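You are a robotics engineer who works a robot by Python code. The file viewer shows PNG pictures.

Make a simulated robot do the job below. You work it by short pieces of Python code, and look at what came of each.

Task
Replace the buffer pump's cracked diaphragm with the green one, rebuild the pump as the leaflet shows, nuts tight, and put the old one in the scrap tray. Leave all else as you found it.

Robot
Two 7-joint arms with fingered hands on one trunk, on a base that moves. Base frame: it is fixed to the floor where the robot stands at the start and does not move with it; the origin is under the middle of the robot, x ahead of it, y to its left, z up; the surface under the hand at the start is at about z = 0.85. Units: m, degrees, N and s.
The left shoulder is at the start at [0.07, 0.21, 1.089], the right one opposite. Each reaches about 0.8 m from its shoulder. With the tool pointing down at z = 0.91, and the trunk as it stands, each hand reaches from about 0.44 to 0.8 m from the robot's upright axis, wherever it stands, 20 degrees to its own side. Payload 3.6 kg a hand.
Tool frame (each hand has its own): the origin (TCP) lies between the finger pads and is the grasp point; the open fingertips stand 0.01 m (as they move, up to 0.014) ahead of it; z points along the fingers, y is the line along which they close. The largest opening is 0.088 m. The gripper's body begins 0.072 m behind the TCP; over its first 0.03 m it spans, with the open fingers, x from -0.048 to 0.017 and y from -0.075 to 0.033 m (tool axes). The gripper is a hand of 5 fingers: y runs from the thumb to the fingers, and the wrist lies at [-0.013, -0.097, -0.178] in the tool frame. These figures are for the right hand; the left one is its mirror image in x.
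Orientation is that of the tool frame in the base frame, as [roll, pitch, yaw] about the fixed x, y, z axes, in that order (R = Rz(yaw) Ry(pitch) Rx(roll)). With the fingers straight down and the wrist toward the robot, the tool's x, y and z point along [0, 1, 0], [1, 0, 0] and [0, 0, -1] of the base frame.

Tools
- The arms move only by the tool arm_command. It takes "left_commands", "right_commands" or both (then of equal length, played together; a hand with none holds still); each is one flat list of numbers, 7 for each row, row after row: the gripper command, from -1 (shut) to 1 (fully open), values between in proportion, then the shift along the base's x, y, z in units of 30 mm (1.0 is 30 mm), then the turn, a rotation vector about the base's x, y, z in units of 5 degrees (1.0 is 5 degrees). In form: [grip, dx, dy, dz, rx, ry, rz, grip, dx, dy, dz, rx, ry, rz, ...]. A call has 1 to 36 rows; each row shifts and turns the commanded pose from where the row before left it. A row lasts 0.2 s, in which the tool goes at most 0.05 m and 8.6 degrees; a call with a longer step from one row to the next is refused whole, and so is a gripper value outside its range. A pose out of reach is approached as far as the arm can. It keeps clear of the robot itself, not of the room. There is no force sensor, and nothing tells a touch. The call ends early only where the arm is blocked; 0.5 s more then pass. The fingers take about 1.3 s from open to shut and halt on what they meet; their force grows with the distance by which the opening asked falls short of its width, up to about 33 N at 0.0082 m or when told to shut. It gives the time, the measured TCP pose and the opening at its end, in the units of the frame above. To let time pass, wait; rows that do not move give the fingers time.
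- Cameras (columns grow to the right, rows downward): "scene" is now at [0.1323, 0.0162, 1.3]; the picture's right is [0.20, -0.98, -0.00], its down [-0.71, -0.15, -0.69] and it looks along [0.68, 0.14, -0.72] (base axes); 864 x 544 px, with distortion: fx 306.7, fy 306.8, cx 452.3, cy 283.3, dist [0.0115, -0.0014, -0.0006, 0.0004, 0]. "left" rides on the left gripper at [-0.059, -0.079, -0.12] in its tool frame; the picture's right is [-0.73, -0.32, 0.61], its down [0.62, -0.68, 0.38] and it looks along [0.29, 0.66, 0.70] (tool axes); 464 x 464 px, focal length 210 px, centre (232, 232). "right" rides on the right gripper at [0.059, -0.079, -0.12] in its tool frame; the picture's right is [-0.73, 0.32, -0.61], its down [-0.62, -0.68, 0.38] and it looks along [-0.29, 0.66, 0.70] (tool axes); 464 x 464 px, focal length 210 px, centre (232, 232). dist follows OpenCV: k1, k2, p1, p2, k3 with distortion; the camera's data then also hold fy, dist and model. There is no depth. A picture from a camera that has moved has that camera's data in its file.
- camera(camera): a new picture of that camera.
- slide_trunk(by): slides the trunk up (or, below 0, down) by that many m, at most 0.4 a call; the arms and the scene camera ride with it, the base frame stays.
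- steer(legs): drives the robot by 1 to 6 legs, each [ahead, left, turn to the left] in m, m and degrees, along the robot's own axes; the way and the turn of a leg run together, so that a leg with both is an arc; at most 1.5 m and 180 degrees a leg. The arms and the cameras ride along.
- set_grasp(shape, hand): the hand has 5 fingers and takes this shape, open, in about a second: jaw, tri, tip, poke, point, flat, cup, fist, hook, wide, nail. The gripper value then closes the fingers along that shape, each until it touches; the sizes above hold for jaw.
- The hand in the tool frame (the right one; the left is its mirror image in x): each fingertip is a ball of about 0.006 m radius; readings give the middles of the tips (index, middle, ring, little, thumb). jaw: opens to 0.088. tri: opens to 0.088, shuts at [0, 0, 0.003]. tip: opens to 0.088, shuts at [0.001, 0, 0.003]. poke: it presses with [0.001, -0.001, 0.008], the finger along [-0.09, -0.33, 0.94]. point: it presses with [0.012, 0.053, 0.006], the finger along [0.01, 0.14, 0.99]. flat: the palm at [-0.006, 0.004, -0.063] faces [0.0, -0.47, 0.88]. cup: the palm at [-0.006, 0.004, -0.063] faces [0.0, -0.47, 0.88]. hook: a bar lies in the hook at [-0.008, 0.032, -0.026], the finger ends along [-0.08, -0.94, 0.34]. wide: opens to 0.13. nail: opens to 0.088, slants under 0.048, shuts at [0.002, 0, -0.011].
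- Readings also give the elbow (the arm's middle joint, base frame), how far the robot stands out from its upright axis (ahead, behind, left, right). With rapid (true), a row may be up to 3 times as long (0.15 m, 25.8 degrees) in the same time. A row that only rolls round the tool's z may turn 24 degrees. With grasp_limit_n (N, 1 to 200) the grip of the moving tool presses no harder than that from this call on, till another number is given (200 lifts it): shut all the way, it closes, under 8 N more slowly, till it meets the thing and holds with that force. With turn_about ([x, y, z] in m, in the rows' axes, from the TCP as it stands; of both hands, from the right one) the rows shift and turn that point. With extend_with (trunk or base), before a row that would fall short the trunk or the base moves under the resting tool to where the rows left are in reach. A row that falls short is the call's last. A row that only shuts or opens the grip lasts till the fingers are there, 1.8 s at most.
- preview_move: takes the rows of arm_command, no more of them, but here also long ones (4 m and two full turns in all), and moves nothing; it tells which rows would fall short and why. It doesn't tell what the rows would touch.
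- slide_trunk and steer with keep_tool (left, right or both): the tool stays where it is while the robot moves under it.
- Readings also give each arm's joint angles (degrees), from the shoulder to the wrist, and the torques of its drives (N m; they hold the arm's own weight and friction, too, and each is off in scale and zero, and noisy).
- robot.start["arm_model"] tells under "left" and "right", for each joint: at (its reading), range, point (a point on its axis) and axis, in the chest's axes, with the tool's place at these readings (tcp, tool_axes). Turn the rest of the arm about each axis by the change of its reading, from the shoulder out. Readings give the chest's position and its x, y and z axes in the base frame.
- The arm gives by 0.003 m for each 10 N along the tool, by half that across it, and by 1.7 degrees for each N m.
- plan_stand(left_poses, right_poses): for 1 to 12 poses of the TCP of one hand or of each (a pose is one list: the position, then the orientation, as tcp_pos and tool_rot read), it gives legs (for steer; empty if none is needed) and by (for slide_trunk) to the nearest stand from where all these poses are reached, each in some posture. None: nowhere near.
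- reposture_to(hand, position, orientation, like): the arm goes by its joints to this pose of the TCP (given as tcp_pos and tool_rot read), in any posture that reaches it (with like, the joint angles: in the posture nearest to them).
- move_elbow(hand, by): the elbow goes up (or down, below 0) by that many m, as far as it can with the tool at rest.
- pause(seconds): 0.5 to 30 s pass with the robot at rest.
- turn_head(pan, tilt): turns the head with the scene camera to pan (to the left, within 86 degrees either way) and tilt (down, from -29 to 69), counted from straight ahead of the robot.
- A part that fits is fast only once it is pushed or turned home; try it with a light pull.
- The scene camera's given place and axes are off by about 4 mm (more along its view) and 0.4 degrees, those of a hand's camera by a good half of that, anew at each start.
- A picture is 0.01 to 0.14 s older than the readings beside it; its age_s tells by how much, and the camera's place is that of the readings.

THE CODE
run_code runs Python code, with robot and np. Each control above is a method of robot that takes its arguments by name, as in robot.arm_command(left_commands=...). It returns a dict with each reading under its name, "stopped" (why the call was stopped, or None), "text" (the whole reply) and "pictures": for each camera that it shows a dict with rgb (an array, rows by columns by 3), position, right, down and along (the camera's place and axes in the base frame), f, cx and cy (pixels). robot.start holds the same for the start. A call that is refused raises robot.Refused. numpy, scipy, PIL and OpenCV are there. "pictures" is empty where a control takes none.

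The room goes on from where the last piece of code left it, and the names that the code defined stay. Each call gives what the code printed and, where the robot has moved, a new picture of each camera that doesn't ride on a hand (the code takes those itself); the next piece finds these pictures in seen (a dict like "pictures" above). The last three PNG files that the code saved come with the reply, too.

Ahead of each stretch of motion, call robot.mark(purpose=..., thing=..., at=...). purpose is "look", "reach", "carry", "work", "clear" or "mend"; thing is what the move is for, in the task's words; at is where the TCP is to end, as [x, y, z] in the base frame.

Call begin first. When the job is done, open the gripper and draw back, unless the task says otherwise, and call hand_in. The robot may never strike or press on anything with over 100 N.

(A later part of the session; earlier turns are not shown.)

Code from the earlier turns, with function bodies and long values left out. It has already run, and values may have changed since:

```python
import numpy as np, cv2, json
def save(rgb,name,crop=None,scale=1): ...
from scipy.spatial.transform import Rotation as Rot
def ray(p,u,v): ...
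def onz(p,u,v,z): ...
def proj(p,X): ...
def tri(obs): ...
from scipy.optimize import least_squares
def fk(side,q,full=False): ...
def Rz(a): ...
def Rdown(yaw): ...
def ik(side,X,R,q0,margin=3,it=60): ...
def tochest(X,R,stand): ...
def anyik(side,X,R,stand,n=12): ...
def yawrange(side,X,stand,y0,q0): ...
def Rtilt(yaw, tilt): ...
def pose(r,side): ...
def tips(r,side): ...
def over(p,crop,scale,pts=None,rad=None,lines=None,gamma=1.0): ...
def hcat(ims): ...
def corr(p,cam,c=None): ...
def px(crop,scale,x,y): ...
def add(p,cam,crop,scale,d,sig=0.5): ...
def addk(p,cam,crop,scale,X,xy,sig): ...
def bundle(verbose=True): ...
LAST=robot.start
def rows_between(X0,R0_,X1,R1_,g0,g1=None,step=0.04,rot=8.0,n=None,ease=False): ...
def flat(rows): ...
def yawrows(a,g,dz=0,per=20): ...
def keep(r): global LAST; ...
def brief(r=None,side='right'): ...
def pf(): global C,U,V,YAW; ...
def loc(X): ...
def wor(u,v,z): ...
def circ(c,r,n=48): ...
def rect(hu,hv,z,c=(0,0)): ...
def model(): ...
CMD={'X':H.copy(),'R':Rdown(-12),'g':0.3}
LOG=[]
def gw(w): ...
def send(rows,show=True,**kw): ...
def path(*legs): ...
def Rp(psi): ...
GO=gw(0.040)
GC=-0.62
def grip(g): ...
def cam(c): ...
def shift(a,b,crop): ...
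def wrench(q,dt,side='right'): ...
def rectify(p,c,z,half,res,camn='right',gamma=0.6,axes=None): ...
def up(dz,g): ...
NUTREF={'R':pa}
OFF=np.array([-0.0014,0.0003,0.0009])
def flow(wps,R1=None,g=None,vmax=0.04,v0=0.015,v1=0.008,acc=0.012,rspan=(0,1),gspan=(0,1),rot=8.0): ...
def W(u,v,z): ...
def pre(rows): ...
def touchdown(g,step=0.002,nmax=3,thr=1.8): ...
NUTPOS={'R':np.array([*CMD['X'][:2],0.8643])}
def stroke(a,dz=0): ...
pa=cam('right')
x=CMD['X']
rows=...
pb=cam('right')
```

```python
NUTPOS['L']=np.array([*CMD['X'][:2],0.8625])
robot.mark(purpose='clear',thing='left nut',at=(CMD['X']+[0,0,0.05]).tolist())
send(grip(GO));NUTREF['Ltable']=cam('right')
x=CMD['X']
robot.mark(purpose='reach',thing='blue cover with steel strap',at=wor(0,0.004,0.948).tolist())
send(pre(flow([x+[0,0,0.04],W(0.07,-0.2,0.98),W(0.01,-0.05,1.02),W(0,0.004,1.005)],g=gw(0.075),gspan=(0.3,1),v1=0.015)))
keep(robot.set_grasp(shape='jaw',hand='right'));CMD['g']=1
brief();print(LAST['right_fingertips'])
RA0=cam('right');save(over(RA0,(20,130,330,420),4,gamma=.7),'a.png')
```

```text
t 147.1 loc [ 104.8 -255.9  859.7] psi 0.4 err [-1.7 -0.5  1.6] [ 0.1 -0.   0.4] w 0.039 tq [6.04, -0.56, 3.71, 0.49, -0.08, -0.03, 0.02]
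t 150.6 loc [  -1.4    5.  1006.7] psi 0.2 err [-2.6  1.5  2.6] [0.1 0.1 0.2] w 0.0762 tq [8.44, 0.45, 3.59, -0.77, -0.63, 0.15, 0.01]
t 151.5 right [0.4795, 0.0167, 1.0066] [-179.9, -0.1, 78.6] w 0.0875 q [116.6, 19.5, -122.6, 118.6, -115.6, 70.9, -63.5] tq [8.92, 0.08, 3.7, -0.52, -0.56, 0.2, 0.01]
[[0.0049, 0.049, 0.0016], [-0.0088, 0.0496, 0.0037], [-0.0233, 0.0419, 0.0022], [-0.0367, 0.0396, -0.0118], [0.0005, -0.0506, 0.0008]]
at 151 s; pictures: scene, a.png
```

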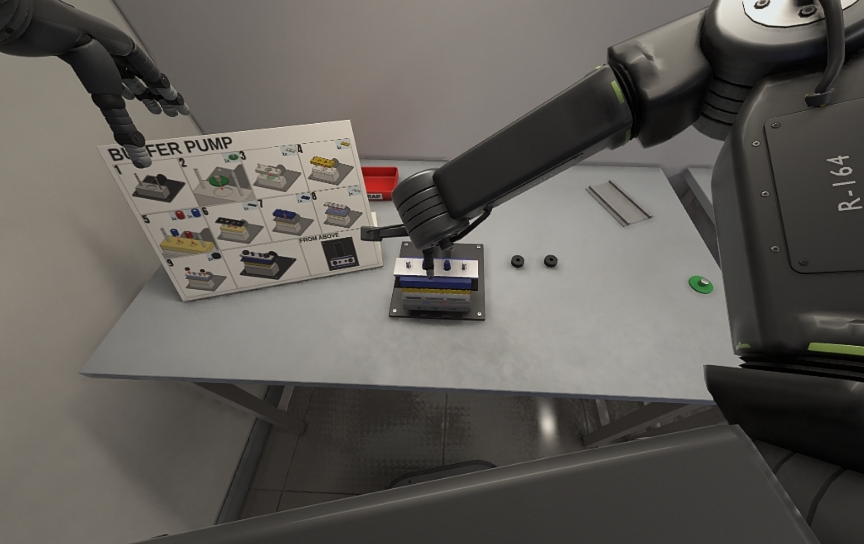

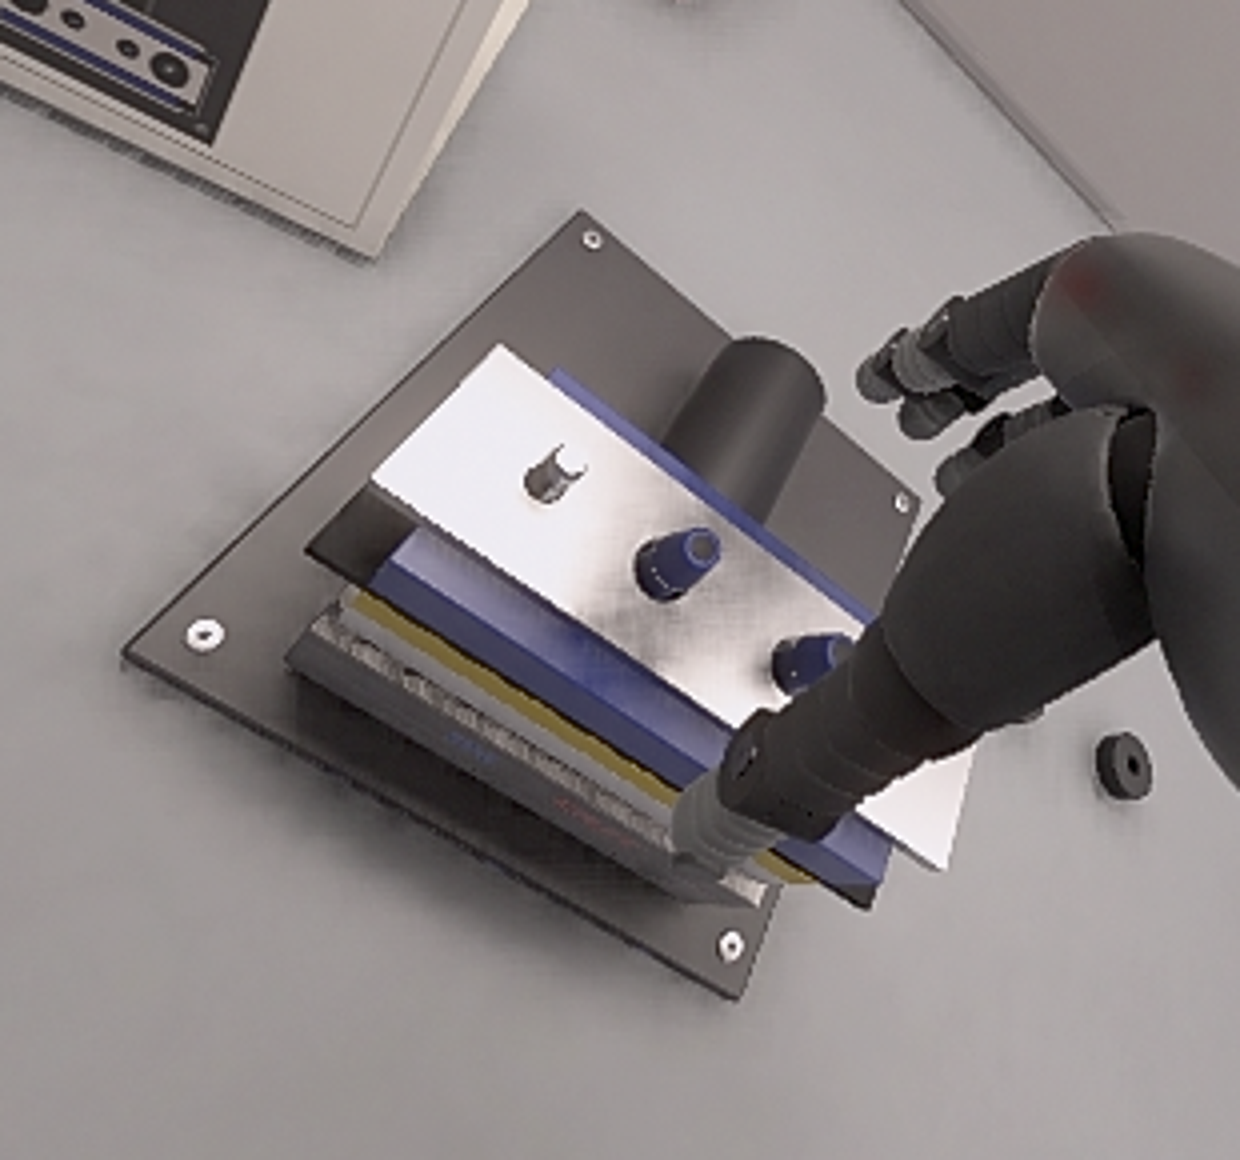

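```python
GP=gw(0.074);GH=gw(0.044)
XA=W(0,0.004,0.949)
send(flow([XA],g=GP,gspan=(0,0.6),v1=0.008));RA1=cam('right');print(LAST['right_fingertips'])
send(grip(GH),grasp_limit_n=18);RA2=cam('right');print(LAST['right_fingertips'])
save(hcat([over(p,(40,110,330,420),2.6,gamma=.7) for p in (RA1,RA2)]),'a.png')
```

```text
t 152.7 loc [  0.2   3.8 951. ] psi 0.3 err [-1.2  0.   2.9] [0.  0.1 0.3] w 0.0771 tq [8.49, 0.29, 3.99, -0.6, -0.58, 0.24, 0.03]
[[0.0054, 0.041, 0.0033], [-0.0087, 0.0427, 0.0035], [-0.0227, 0.0436, -0.0001], [-0.0364, 0.0426, -0.0137], [-0.0003, -0.0403, 0.0042]]
t 154.2 loc [  0.7   3.8 950.7] psi 0.3 err [-0.8 -0.1  2.6] [0.  0.1 0.3] w 0.0494 tq [9.45, -0.06, 3.68, -0.03, -0.4, 0.25, 0.04]
[[0.0052, 0.0307, 0.0038], [-0.01, 0.0302, 0.0037], [-0.0226, 0.0311, 0.0006], [-0.0361, 0.0271, -0.0093], [0.0005, -0.0326, 0.0033]]
at 154 s; pictures: scene, a.png
```

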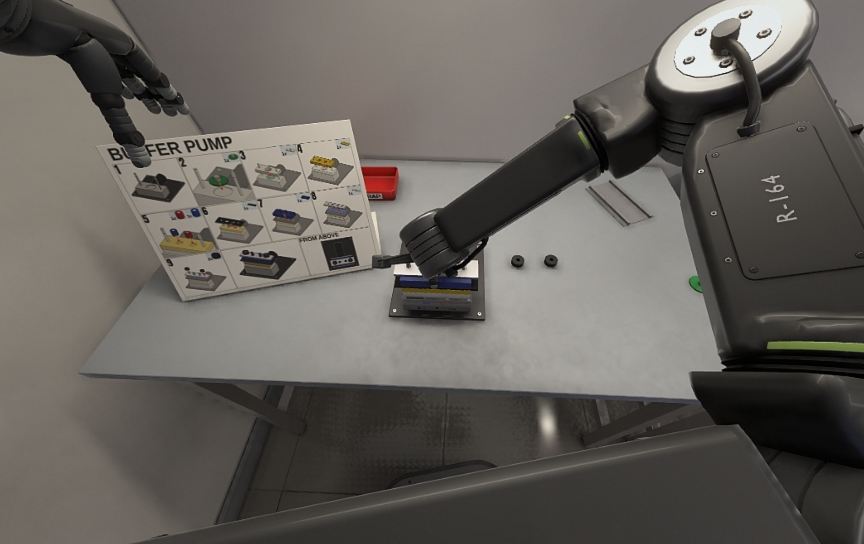

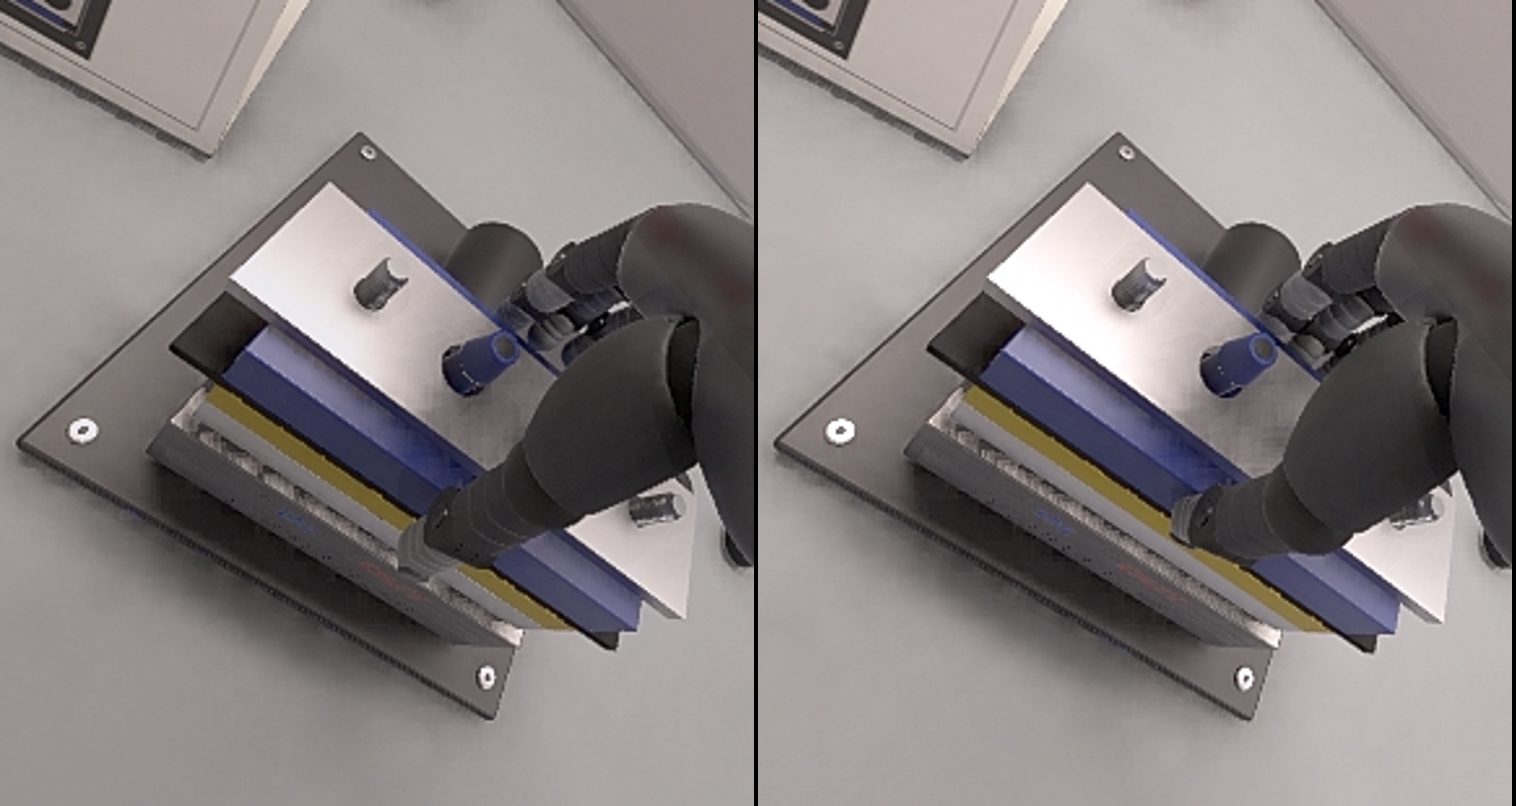

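```python
robot.mark(purpose='carry',thing='blue cover with steel strap',at=wor(0,0.004,1.0).tolist())
send(up(0.004,GH)+up(0.006,GH));RA3=cam('right')
w=wrench(LAST['right_joint angles'],np.array(LOG[-1][5])-LOG[-3][5]);print(w)
if w[2]>-9:
    send(up(0.008,GH)*5);RA4=cam('right');print(wrench(LAST['right_joint angles'],np.array(LOG[-1][5])-LOG[-4][5]))
    print(LAST['right_fingertips'])
    save(hcat([over(p,(40,110,330,420),2.6,gamma=.7) for p in (RA3,RA4)]),'a.png')
    save(over(cam('scene'),(380,225,495,330),9,gamma=.7),'b.png')
```

```text
t 155.2 loc [  1.2   4.6 960.8] psi 0.3 err [-0.1  0.6  2.7] [0.1 0.1 0.3] w 0.0452 tq [9.93, 0.44, 4.31, -0.01, -0.54, 0.31, 0.0]
[ 1.9985  0.7288 -3.1724 -0.0514  0.0116 -0.0482]
t 156.8 loc [ -0.    4.1 999.4] psi 0.2 err [-1.4  0.4  1.3] [0.1 0.1 0.2] w 0.0416 tq [9.03, 0.52, 3.78, -0.55, -0.4, 0.21, -0.02]
[ 0.7793  0.5089 -0.4111 -0.0397 -0.0897 -0.047 ]
[[0.0056, 0.0274, 0.0037], [-0.0104, 0.0284, 0.0029], [-0.0245, 0.028, 0.001], [-0.035, 0.0286, -0.0098], [-0.0009, -0.0284, 0.0034]]
at 157 s; pictures: scene, a.png, b.png
```

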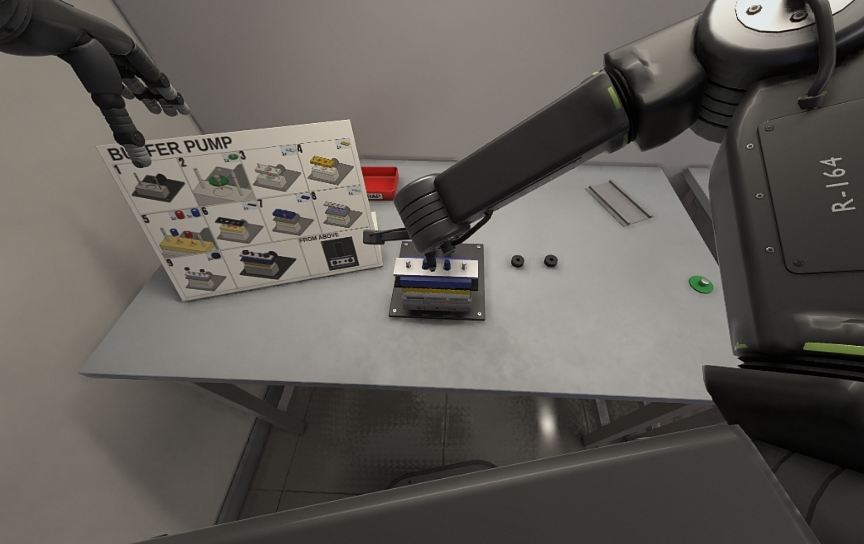

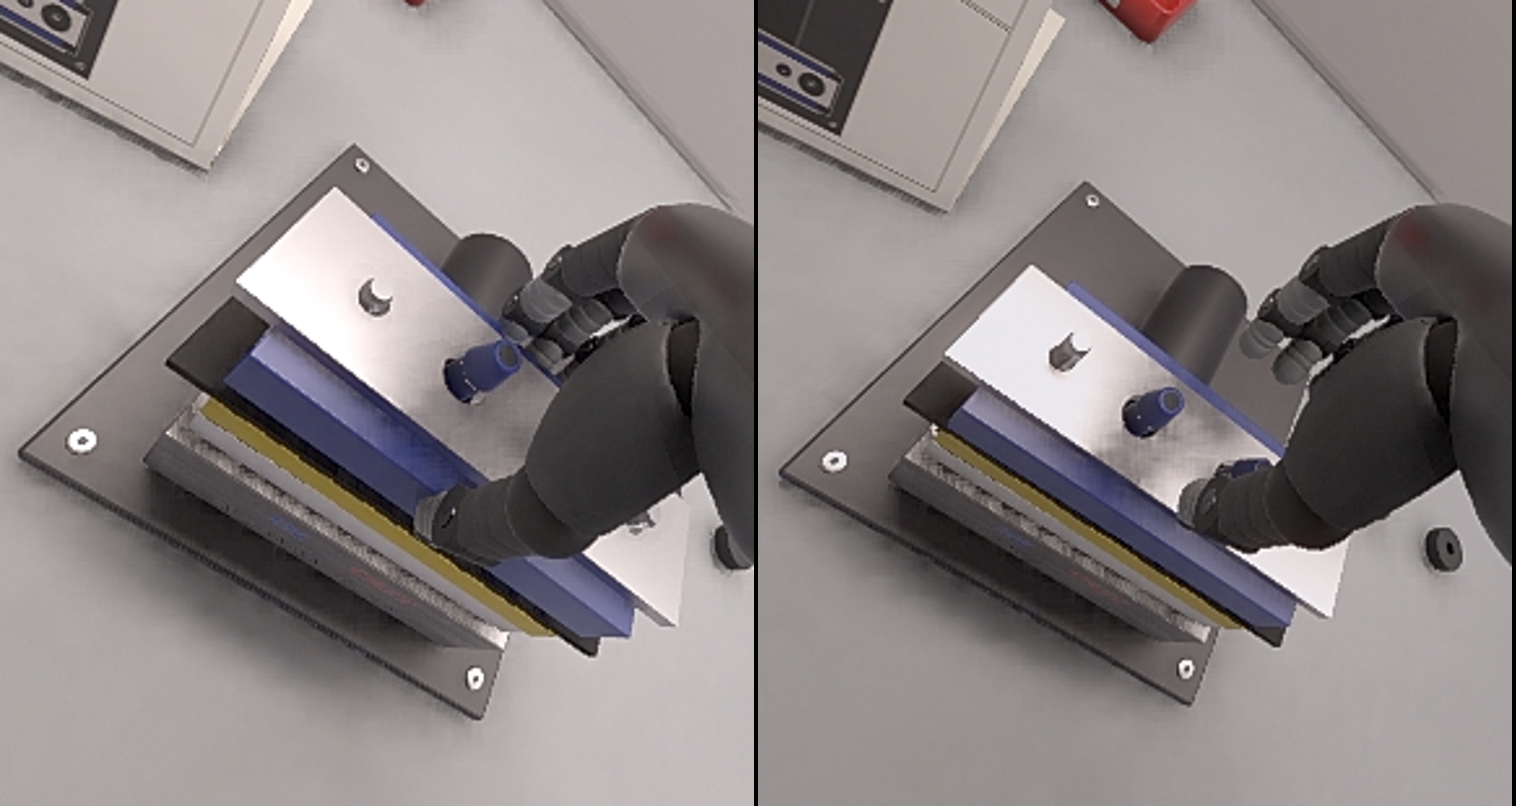

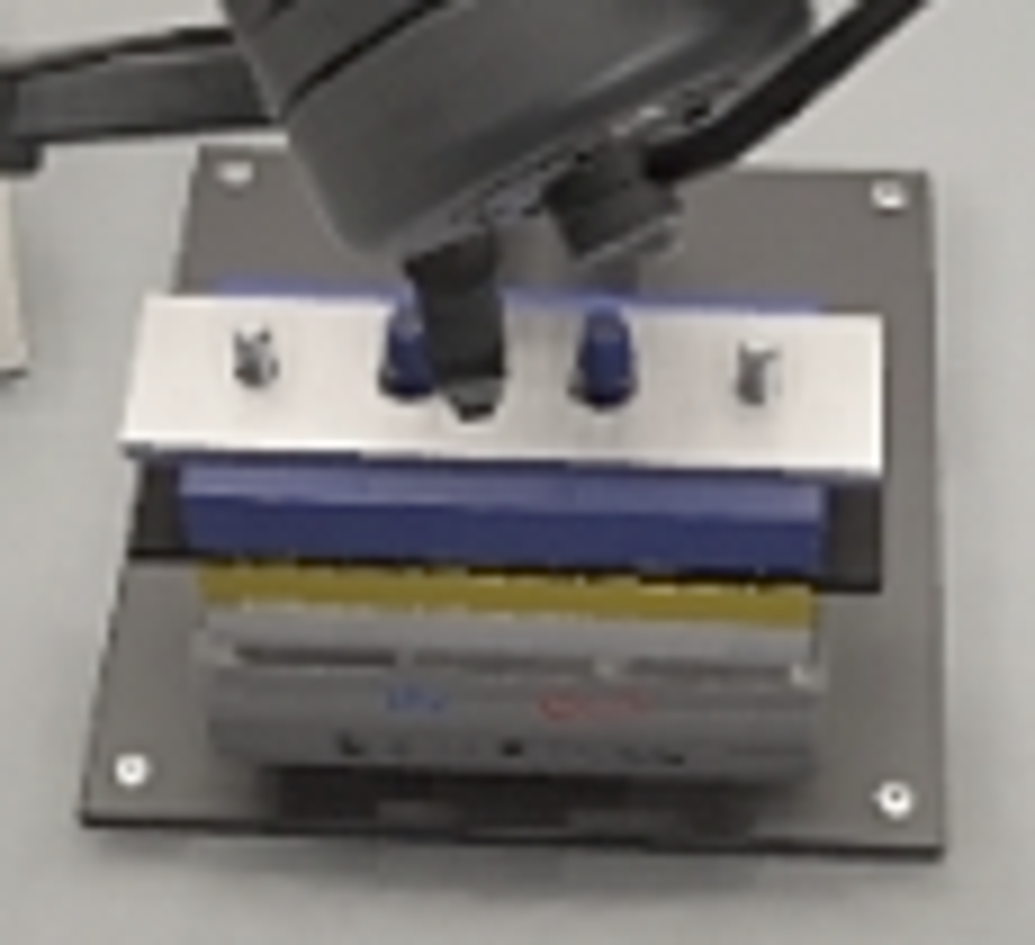

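```python
def model2():
    L=[rect(0.0205,0.078,0.9605),rect(0.028,0.066,0.955)]
    for z in (0.934,0.931,0.916,0.900): L+=[[wor(-0.028,0.066,z),wor(-0.028,-0.066,z)]]
    return L
ims=[over(corr(p,'right'),(170,190,290,340),6,pts=tips(p['r'],'right')[[0,1,2,4]],rad=0.006,lines=model2() if i<1 else None,gamma=.55) for i,p in enumerate((RA2,RA3))]
save(hcat(ims),'a.png')
print(RA3['r']['right_fingertips'])
save(over(corr(RA1,'right'),(40,150,330,400),5,lines=model2(),gamma=.7),'b.png')
```

```text
[[0.0048, 0.0278, 0.0038], [-0.0101, 0.028, 0.0038], [-0.0231, 0.0287, 0.001], [-0.0353, 0.0231, -0.0107], [0.0, -0.0321, 0.0015]]
at 157 s; pictures: a.png, b.png
```

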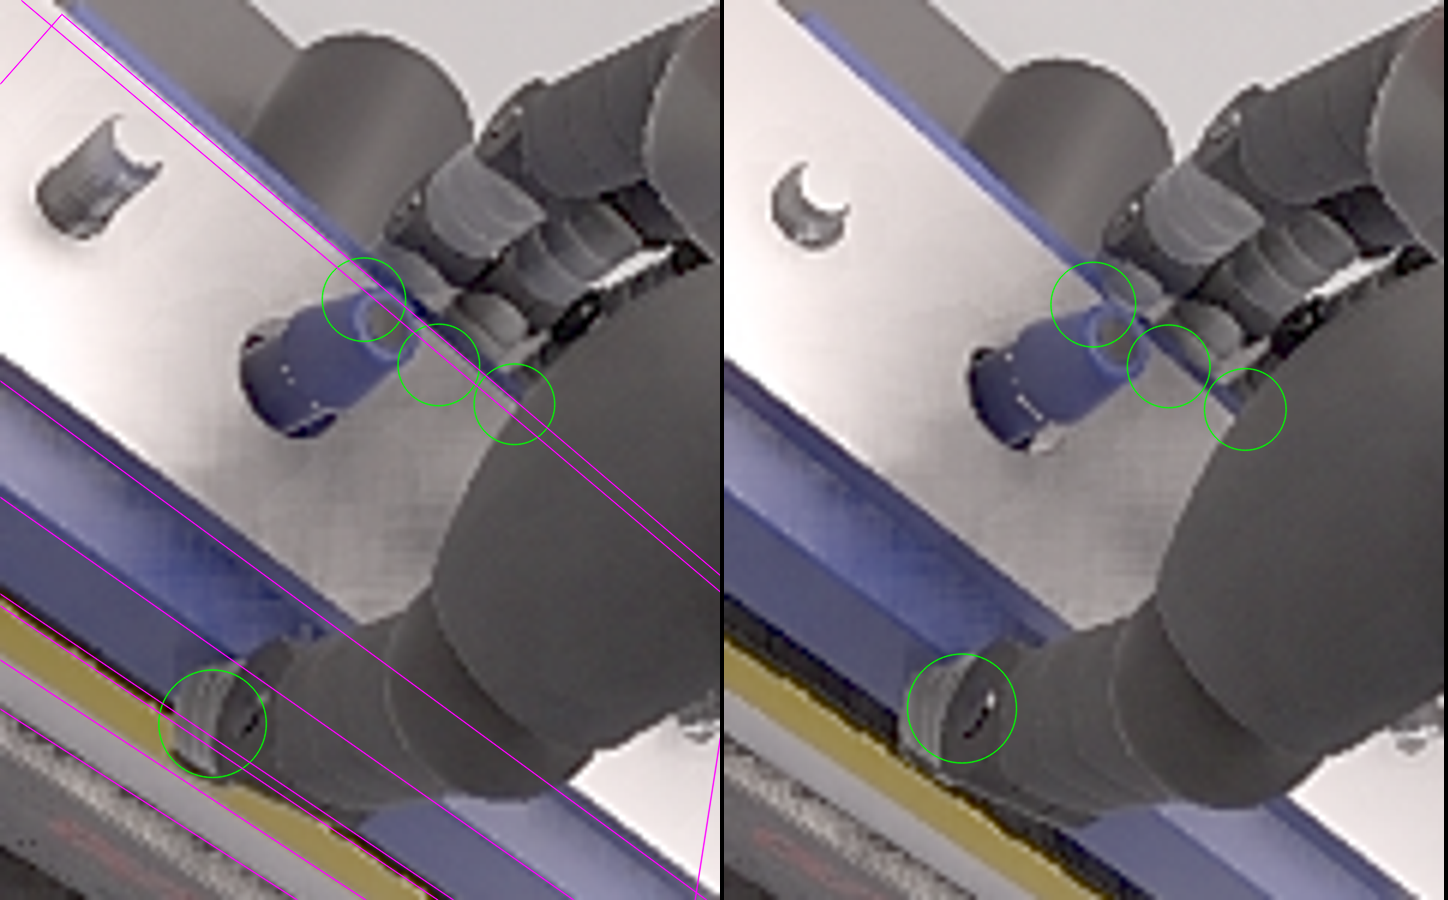

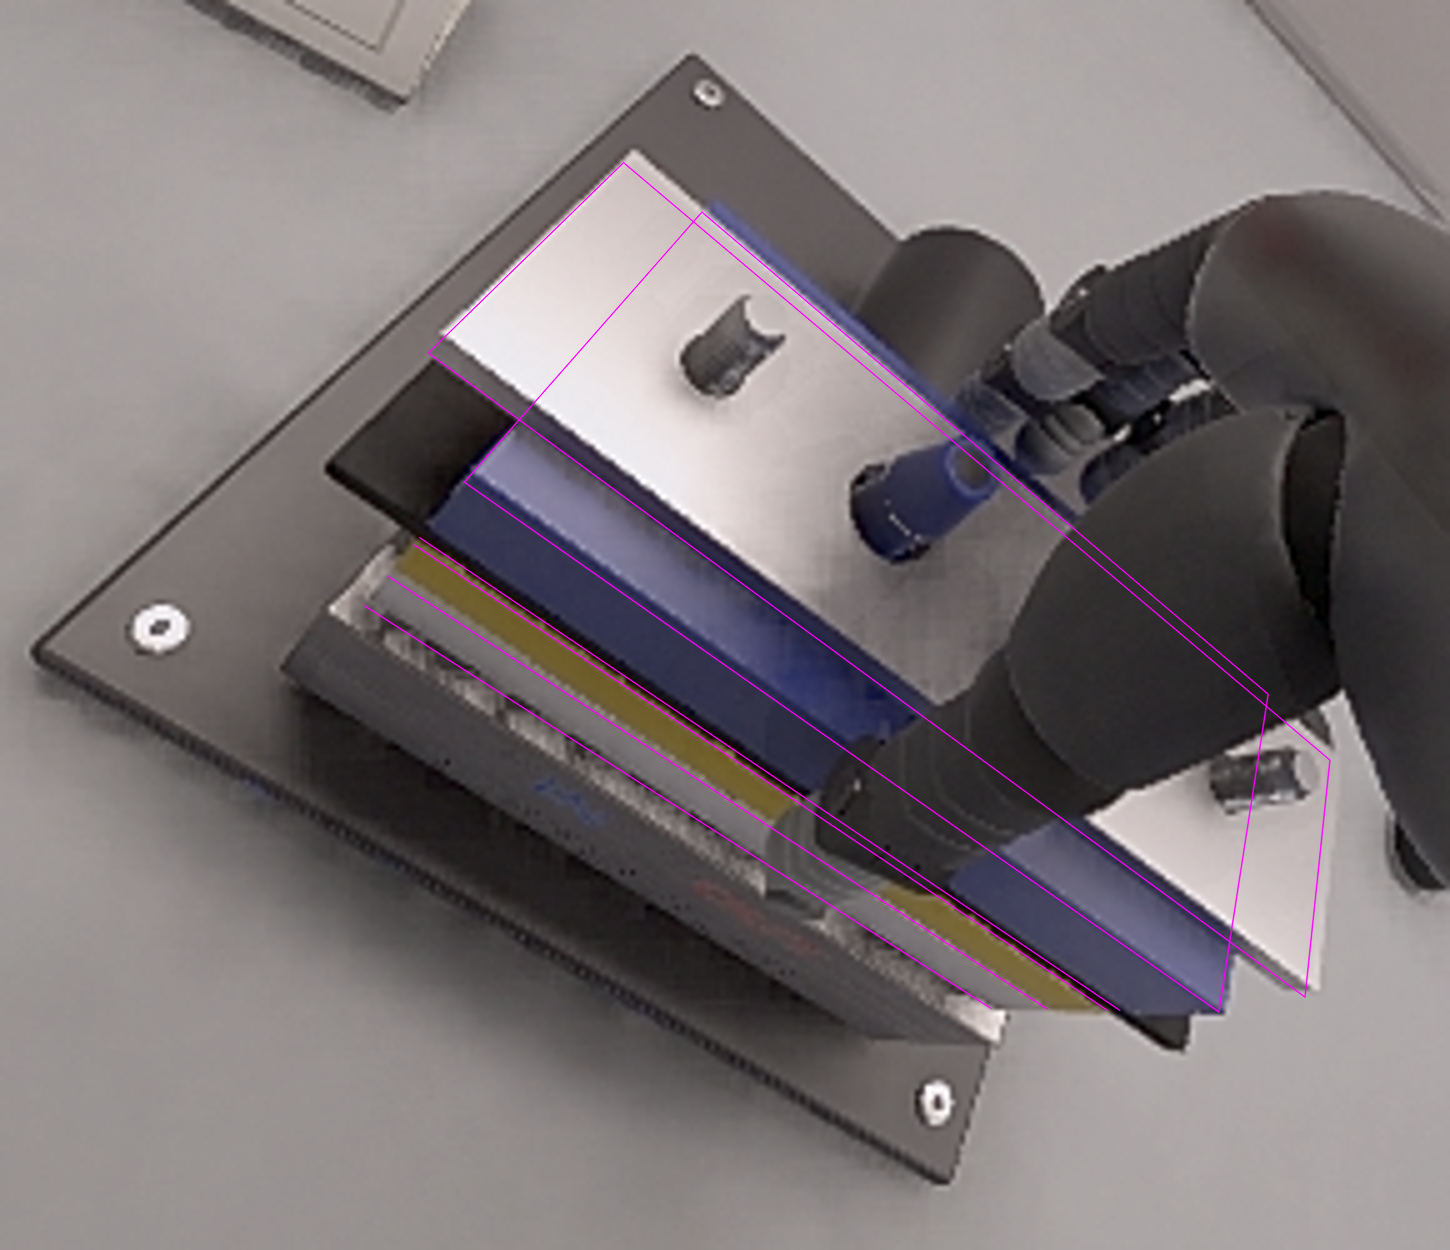

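```python
save(hcat([over(p,(60,150,200,300),5.4,gamma=.7) for p in (RA2,RA3)]),'a.png')
save(hcat([over(p,(210,280,320,390),6.8,gamma=.7) for p in (RA2,RA3)]),'b.png')
save(hcat([over(p,(200,190,300,330),7,pts=tips(p['r'],'right')[[0,1,2,4]],rad=0.005,gamma=.55) for p in (corr(RA4,'right'),corr(RA0,'right'))]),'c.png')
```

```text
at 157 s; pictures: a.png, b.png, c.png
```

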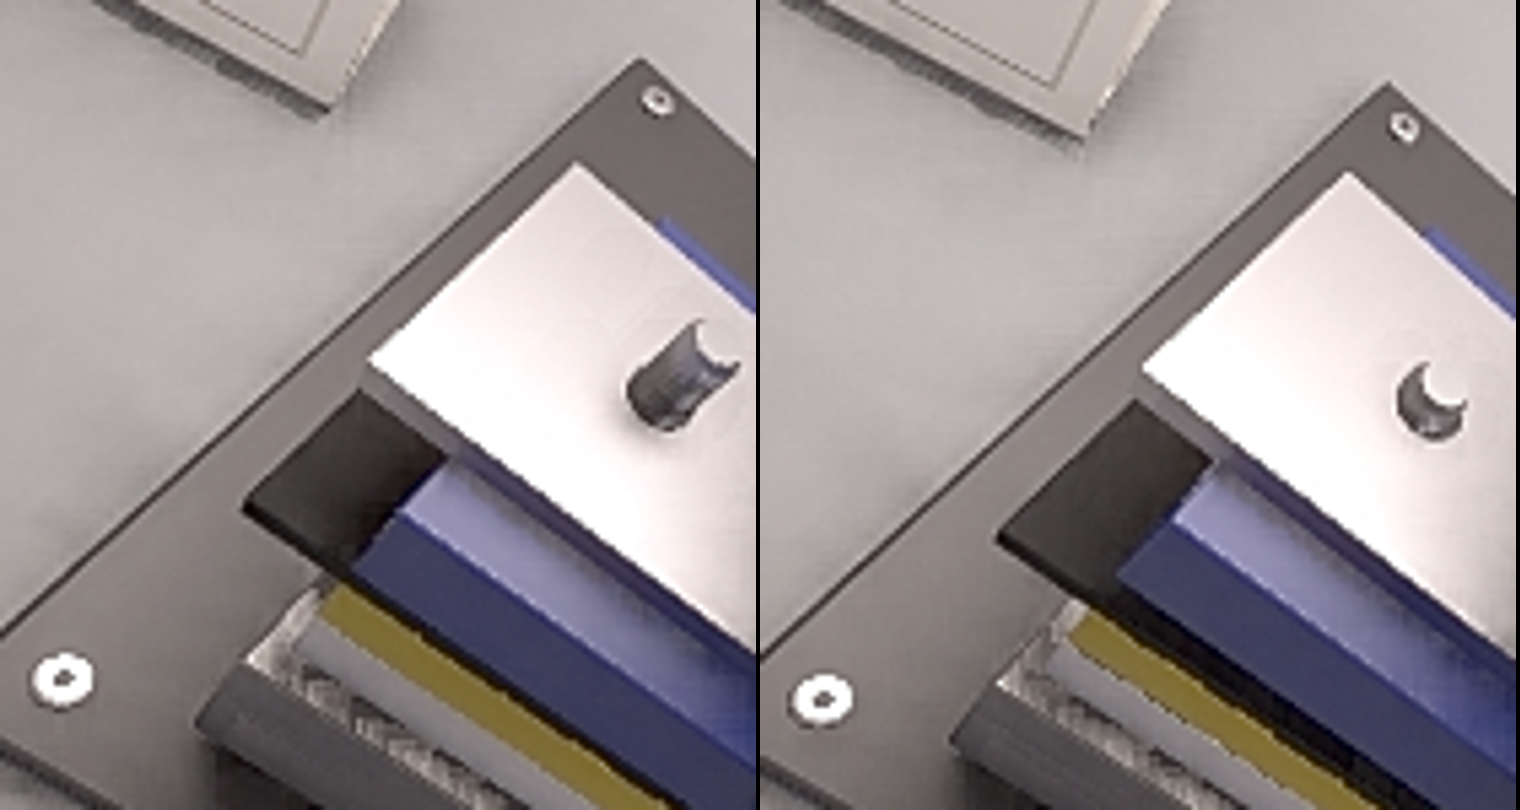

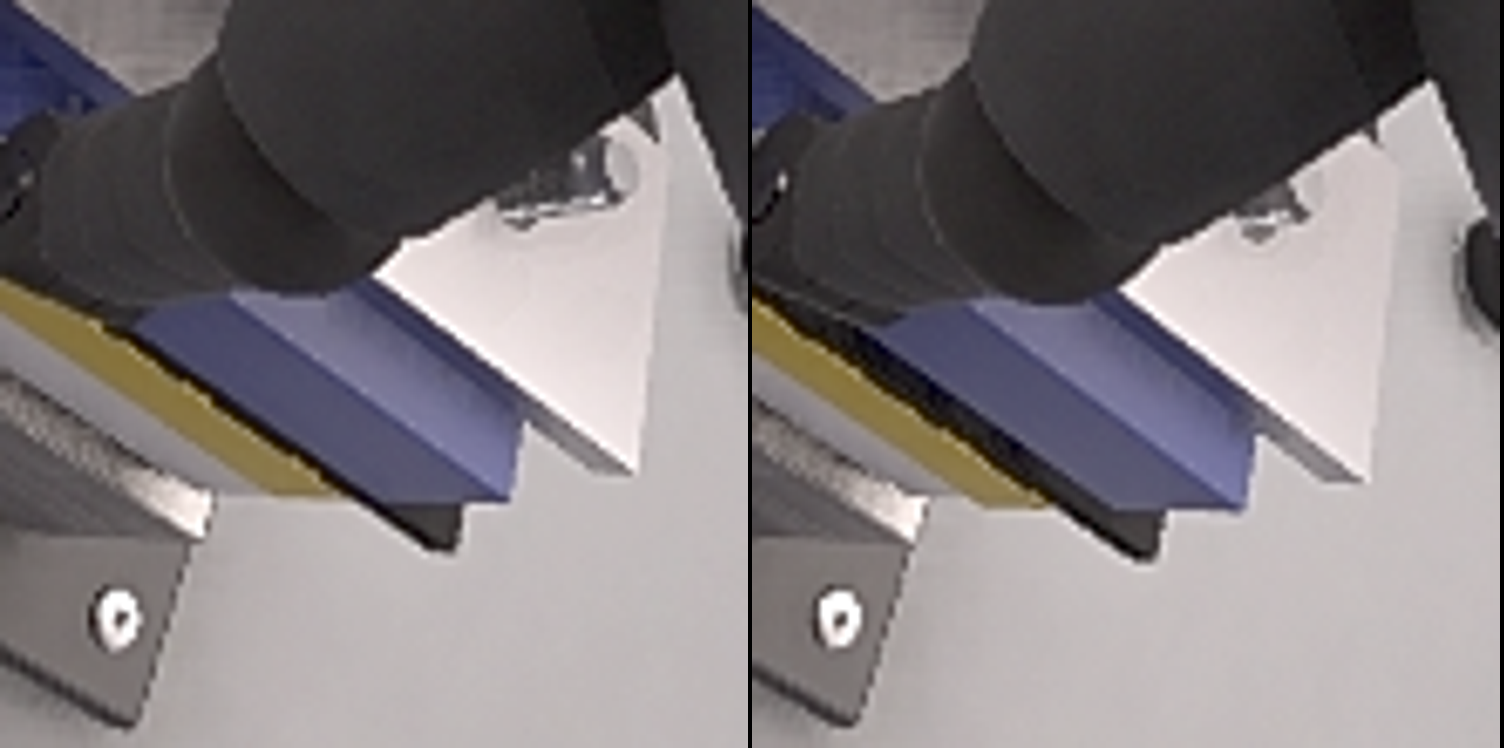

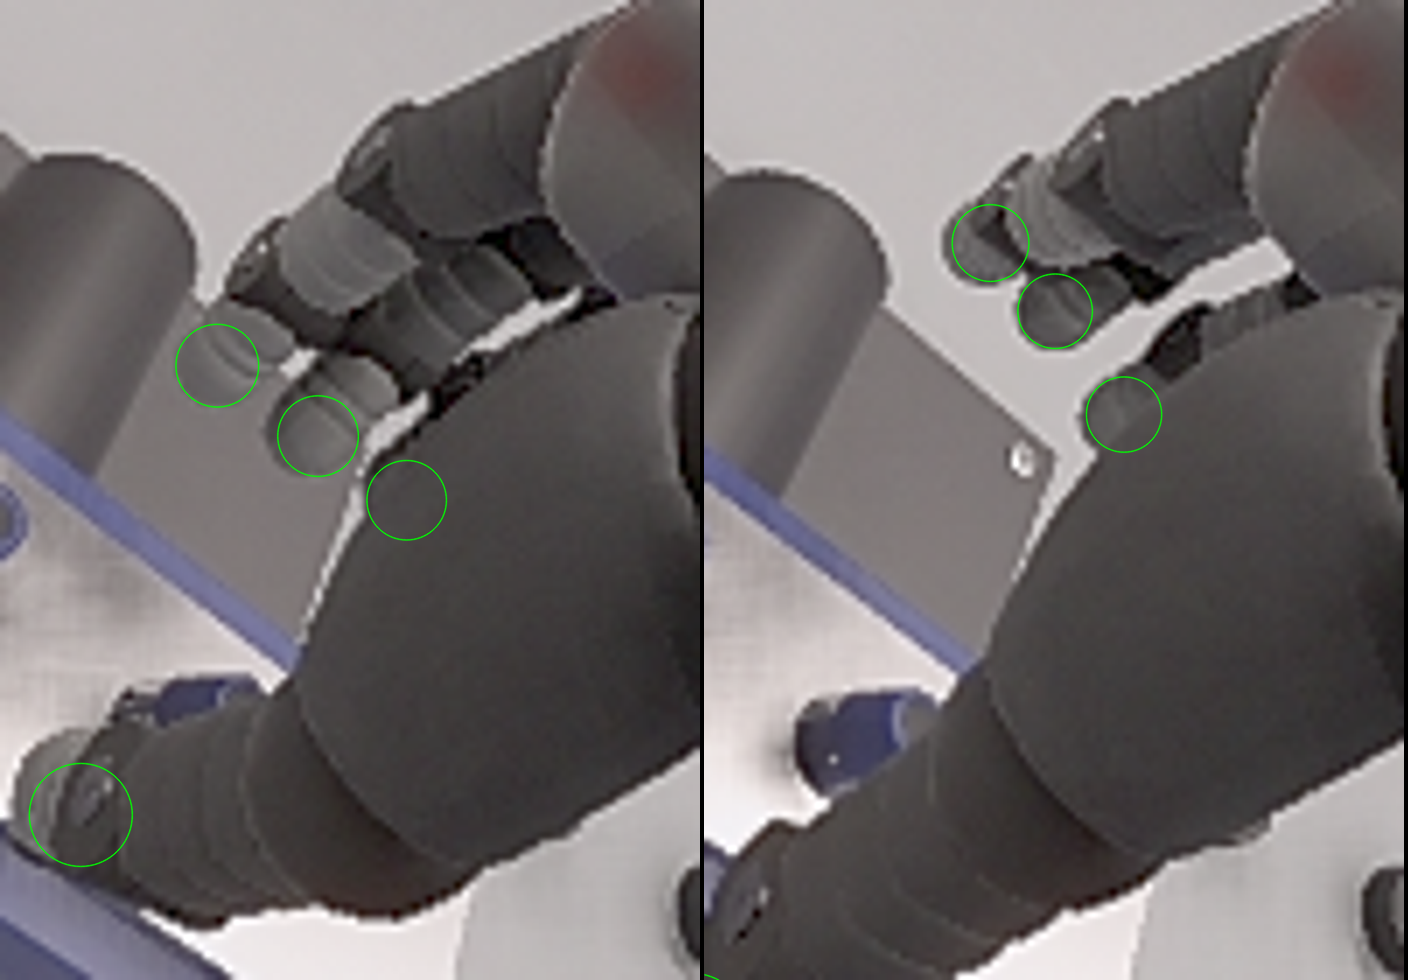

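```python
def toolcam():
    p=RA2;X,R=pose(p['r'],'right');q=corr(p,'right')
    return dict(position=R.T@(q['position']-X),right=R.T@q['right'],down=R.T@q['down'],along=R.T@q['along'],f=p['f'],cx=p['cx'],cy=p['cy'])
TC=toolcam();print(TC)
# hand frame in pump-like axes: (u,v,z) = (tool y, tool x, -tool z)
M=np.array([[0,1,0],[1,0,0],[0,0,-1.]])
HC=dict(TC);HC.update({k:M@TC[k] for k in('position','right','down','along')})
MOD=dict(FL=(-37.7,87.8,860),FR=(-37.7,-87.8,860),BL=(148.4,87.8,860),BR=(148.4,-87.8,860),sL=(0,51.7,977),sR=(0,-51.7,977),
 cFL=(-20.3,78,960.5),cFR=(-20.3,-78,960.5),cBL=(20.3,78,960.5),cBR=(20.3,-78,960.5),bFL=(-28,66.2,954.6),bFR=(-28,-66.2,954.6),bBL=(28,66.2,954.6),bFLb=(-28,66.2,934),bFRb=(-28,-66.2,934),
 gFL=(-28,79.5,933.5),gFR=(-28,-79.5,933.5),hFL=(-32.5,69.5,899.2),hFR=(-32.5,-69.5,899.2),nL=(0,20,979),nR=(0,-20,979))
def pnp(obs,z0,ref=(0,0,0),show=True,mod=None,rprior=None):
    mod=MOD if mod is None else mod
    names=list(obs);Pm=(np.array([mod[n] for n in names],float)-[ref[0],ref[1],z0])/1000;uv=np.array([obs[n] for n in names])
    def f(x):
        r=(proj(HC,Rot.from_rotvec(x[3:]).apply(Pm)+x[:3])-uv).ravel()
        return np.r_[r,np.degrees(x[3:5])*0.3/rprior] if rprior else r
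    s_=least_squares(f,np.zeros(6),x_scale=[.001]*3+[.01]*3)
    if show: print(' pos',np.round(s_.x[:3]*1000,1),'rot',np.round(np.degrees(s_.x[3:]),2),'res',dict(zip(names,np.round(f(s_.x)[:2*len(names)].reshape(-1,2),1).tolist())))
    return s_.x
def pk(crop,scale,d,dx=0): return {k:px(crop,scale,x-dx,y) for k,(x,y) in d.items()}
o2={**pk((60,150),5.4,dict(cFL=(367,358),cBL=(576,163),bFL=(403,507),bBL=(666,216),bFLb=(351,573))),**pk((210,280),6.8,dict(cFR=(637,475),bFR=(510,499),bFRb=(380,500)))}
o3={**pk((60,150),5.4,dict(cFL=(1141,368),cBL=(1347,172),bFL=(1175,516),bBL=(1432,225),bFLb=(1118,576)),760),**pk((210,280),6.8,dict(cFR=(1367,483),bFR=(1244,509),bFRb=(1115,508)),752)}
f2={**pk((60,150),5.4,dict(FL=(63,679),BL=(658,100),hFL=(245,661),gFL=(245,505),sL=(718,342))),**pk((210,280),6.8,dict(FR=(117,619),hFR=(203,539),gFR=(459,551),sR=(622,168)))}
f3={**pk((60,150),5.4,dict(FL=(823,699),BL=(1404,126),hFL=(997,686),gFL=(997,534),sL=(1445,384)),760),**pk((210,280),6.8,dict(FR=(839,619),hFR=(909,543),gFR=(1158,560),sR=(1308,188)),752)}
for o in (o2,o3): pnp(o,954.6)
for o in (f2,f3): pnp(o,954.6)
```

```text
{'position': array([ 0.0606, -0.0837, -0.1258]), 'right': array([-0.7281,  0.3202, -0.6061]), 'down': array([-0.6212, -0.6819,  0.386 ]), 'along': array([-0.2897,  0.6576,  0.6954]), 'f': 210.3, 'cx': 232.0, 'cy': 232.0}
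 pos [-0.7 -4.1  6.6] rot [ 0.74  0.57 -0.61] res {'cFL': [0.4, 0.7], 'cBL': [0.6, -0.3], 'bFL': [-0.1, -0.0], 'bBL': [-1.0, 0.3], 'bFLb': [-0.3, -0.9], 'cFR': [-0.4, 0.3], 'bFR': [0.8, 0.1], 'bFRb': [-0.1, -0.3]}
 pos [-0.8 -5.5  4.5] rot [ 2.17  0.79 -0.82] res {'cFL': [0.4, 0.6], 'cBL': [0.6, -0.2], 'bFL': [-0.3, -0.2], 'bBL': [-0.6, 0.4], 'bFLb': [-0.5, -0.5], 'cFR': [-0.2, 0.5], 'bFR': [0.8, -0.1], 'bFRb': [-0.2, -0.5]}
 pos [-0.8 -3.6  5.8] rot [-0.27 -0.37 -0.74] res {'FL': [0.3, 0.7], 'BL': [0.4, 0.3], 'hFL': [-0.7, -0.2], 'gFL': [-0.2, -0.2], 'sL': [0.3, 0.1], 'FR': [0.5, -0.0], 'hFR': [0.2, -0.1], 'gFR': [-1.4, -0.5], 'sR': [0.8, 0.2]}
 pos [-1.  -4.6 -3.9] rot [-0.25 -0.25 -0.9 ] res {'FL': [0.1, 0.4], 'BL': [0.6, 0.4], 'hFL': [-0.7, -0.8], 'gFL': [-0.3, 0.4], 'sL': [0.3, 0.2], 'FR': [0.0, 0.4], 'hFR': [1.0, 0.1], 'gFR': [-1.5, -1.1], 'sR': [0.8, 0.2]}
at 157 s; pictures: none, as the robot has not moved
```

```python
robot.mark(purpose='mend',thing='blue cover with steel strap',at=wor(0,0.004,0.944).tolist())
XA=W(0,0.004,0.9435)
send(grip(GP)+flow([XA],v1=0.008))
RA1=cam('right')
send(grip(-1),grasp_limit_n=28);RA2b=cam('right');print(LAST['right_fingertips'])
send(up(0.003,-1)+up(0.004,-1));RA3b=cam('right');print(LAST['right_fingertips'])
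print(wrench(LAST['right_joint angles'],np.array(LOG[-1][5])-LOG[-3][5]))
save(hcat([over(p,(40,110,330,420),2.6,gamma=.7) for p in (RA2b,RA3b)]),'a.png')
```

```text
t 158.7 loc [  1.9   5.8 957.2] psi 0.4 err [ 0.8  1.6 14.6] [-0.2 -2.1  0.4] w 0.0474 tq [-2.79, -1.41, -3.52, 2.8, 4.72, -1.29, -0.18]
STOPPED stopped in row 1 (right hand): the arm was blocked; the commanded pose is now the measured one
t 160.0 loc [  2.9   7.5 958.9] psi 0.6 err [ 2.1  3.1 16.3] [-0.4 -3.3  0.6] w 0.0423 tq [7.52, 1.34, 2.29, -1.63, -0.41, 0.36, 0.03]
time: 160.0
left_tcp_pos: [0.4789, 0.2865, 1.2434]
left_tool_rot: [-180.0, 0.1, 90.0]
left_grip_width: 0.0877
left_shape: jaw
left_fingertips: [[-0.0055, 0.0491, 0.002], [0.0092, 0.0495, 0.0032], [0.0232, 0.05, -0.0002], [0.0359, 0.0484, -0.0159], [-0.0007, -0.0505, 0.0003]]
left_joint angles: [-14.5, 134.7, 36.3, 113.4, 107.4, -59.3, 50.6]
left_joint torques: [11.1, 5.52, 6.53, -4.87, -0.29, 0.23, -0.02]
left_elbow: [0.1499, 0.4752, 1.4236]
right_tcp_pos: [0.4842, 0.0185, 0.9589]
right_tool_rot: [176.7, -0.3, 79.0]
right_grip_width: 0.0423
right_shape: jaw
right_fingertips: [[0.0051, 0.0249, 0.0034], [-0.0093, 0.0278, 0.0032], [-0.0226, 0.0273, -0.0001], [-0.0362, 0.0225, -0.0098], [0.0001, -0.0304, 0.0034]]
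right_joint angles: [111.0, 16.3, -127.5, 117.5, -126.3, 70.5, -55.8]
right_joint torques: [7.52, 1.34, 2.29, -1.63, -0.41, 0.36, 0.03]
right_elbow: [0.3566, -0.2138, 1.3014]
right joints allow a turn about the tool's z of: [90.0, -70.0]
trunk travel left (down, up): [-0.746, 0.194]
robot x, y, heading: [0.0014, 0.0602, -0.4]
stands out: [0.543, 0.267, 0.496, 0.341]
chest position: [0.0001, 0.062, 1.2096]
chest axes: [[1.0, -0.0002, -0.0008], [0.0002, 1.0, -0.0012], [0.0008, 0.0012, 1.0]]
head pan, tilt: [-9.9, 55.1]
stopped in row 1 (right hand): the arm was blocked; the commanded pose is now the measured one
Traceback (most recent call last):
  File "code41", line 6, in <module>
    send(grip(-1),grasp_limit_n=28);RA2b=cam('right');print(LAST['right_fingertips'])
    ~~~~^^^^^^^^^^^^^^^^^^^^^^^^^^^
  File "code14", line 14, in send
    if r.get('stopped') or 'short' in r['text']: print(r['text']);raise RuntimeError('stopped')
                                                                  ^^^^^^^^^^^^^^^^^^^^^^^^^^^^^
RuntimeError: stopped
at 160 s; pictures: scene
```

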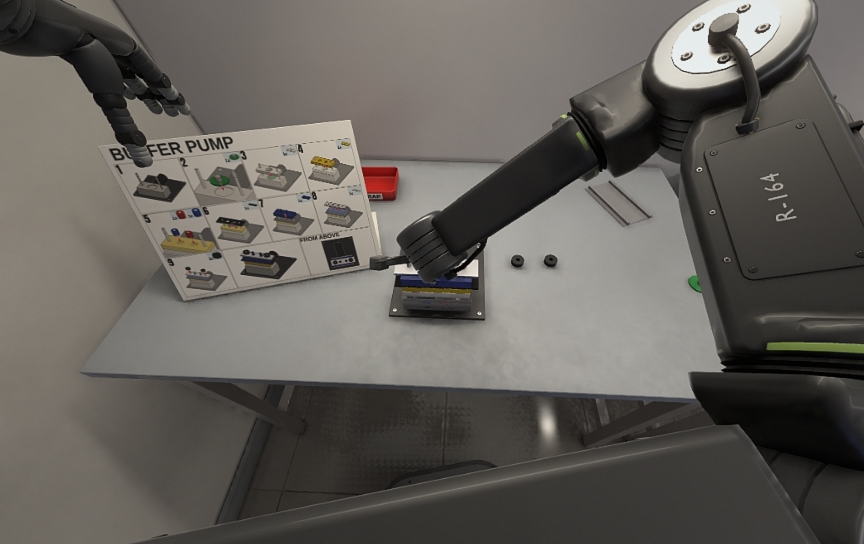

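```python
X,R=pose(LAST,'right');CMD['X']=X-OFF;CMD['R']=R;CMD['g']=GP
send(grip(GP)+flow([W(0,0.004,0.968)],R1=Rp(0),v1=0.008))
pa=cam('right');print(LAST['right_fingertips'])
save(hcat([over(p,(40,110,330,420),2.6,gamma=.7) for p in (RA1,pa)]),'a.png')
```

```text
t 162.0 loc [  1.8   1.6 966.2] psi -0.1 err [-0.1 -2.5 -0.9] [ 0.3  0.8 -0.1] w 0.0728 tq [9.46, 0.63, 3.79, -0.66, -0.45, 0.14, 0.0]
[[0.0049, 0.0433, 0.0031], [-0.01, 0.0435, 0.0033], [-0.0235, 0.0424, 0.0006], [-0.0357, 0.0429, -0.0131], [-0.0001, -0.0443, 0.0015]]
at 162 s; pictures: scene, a.png
```

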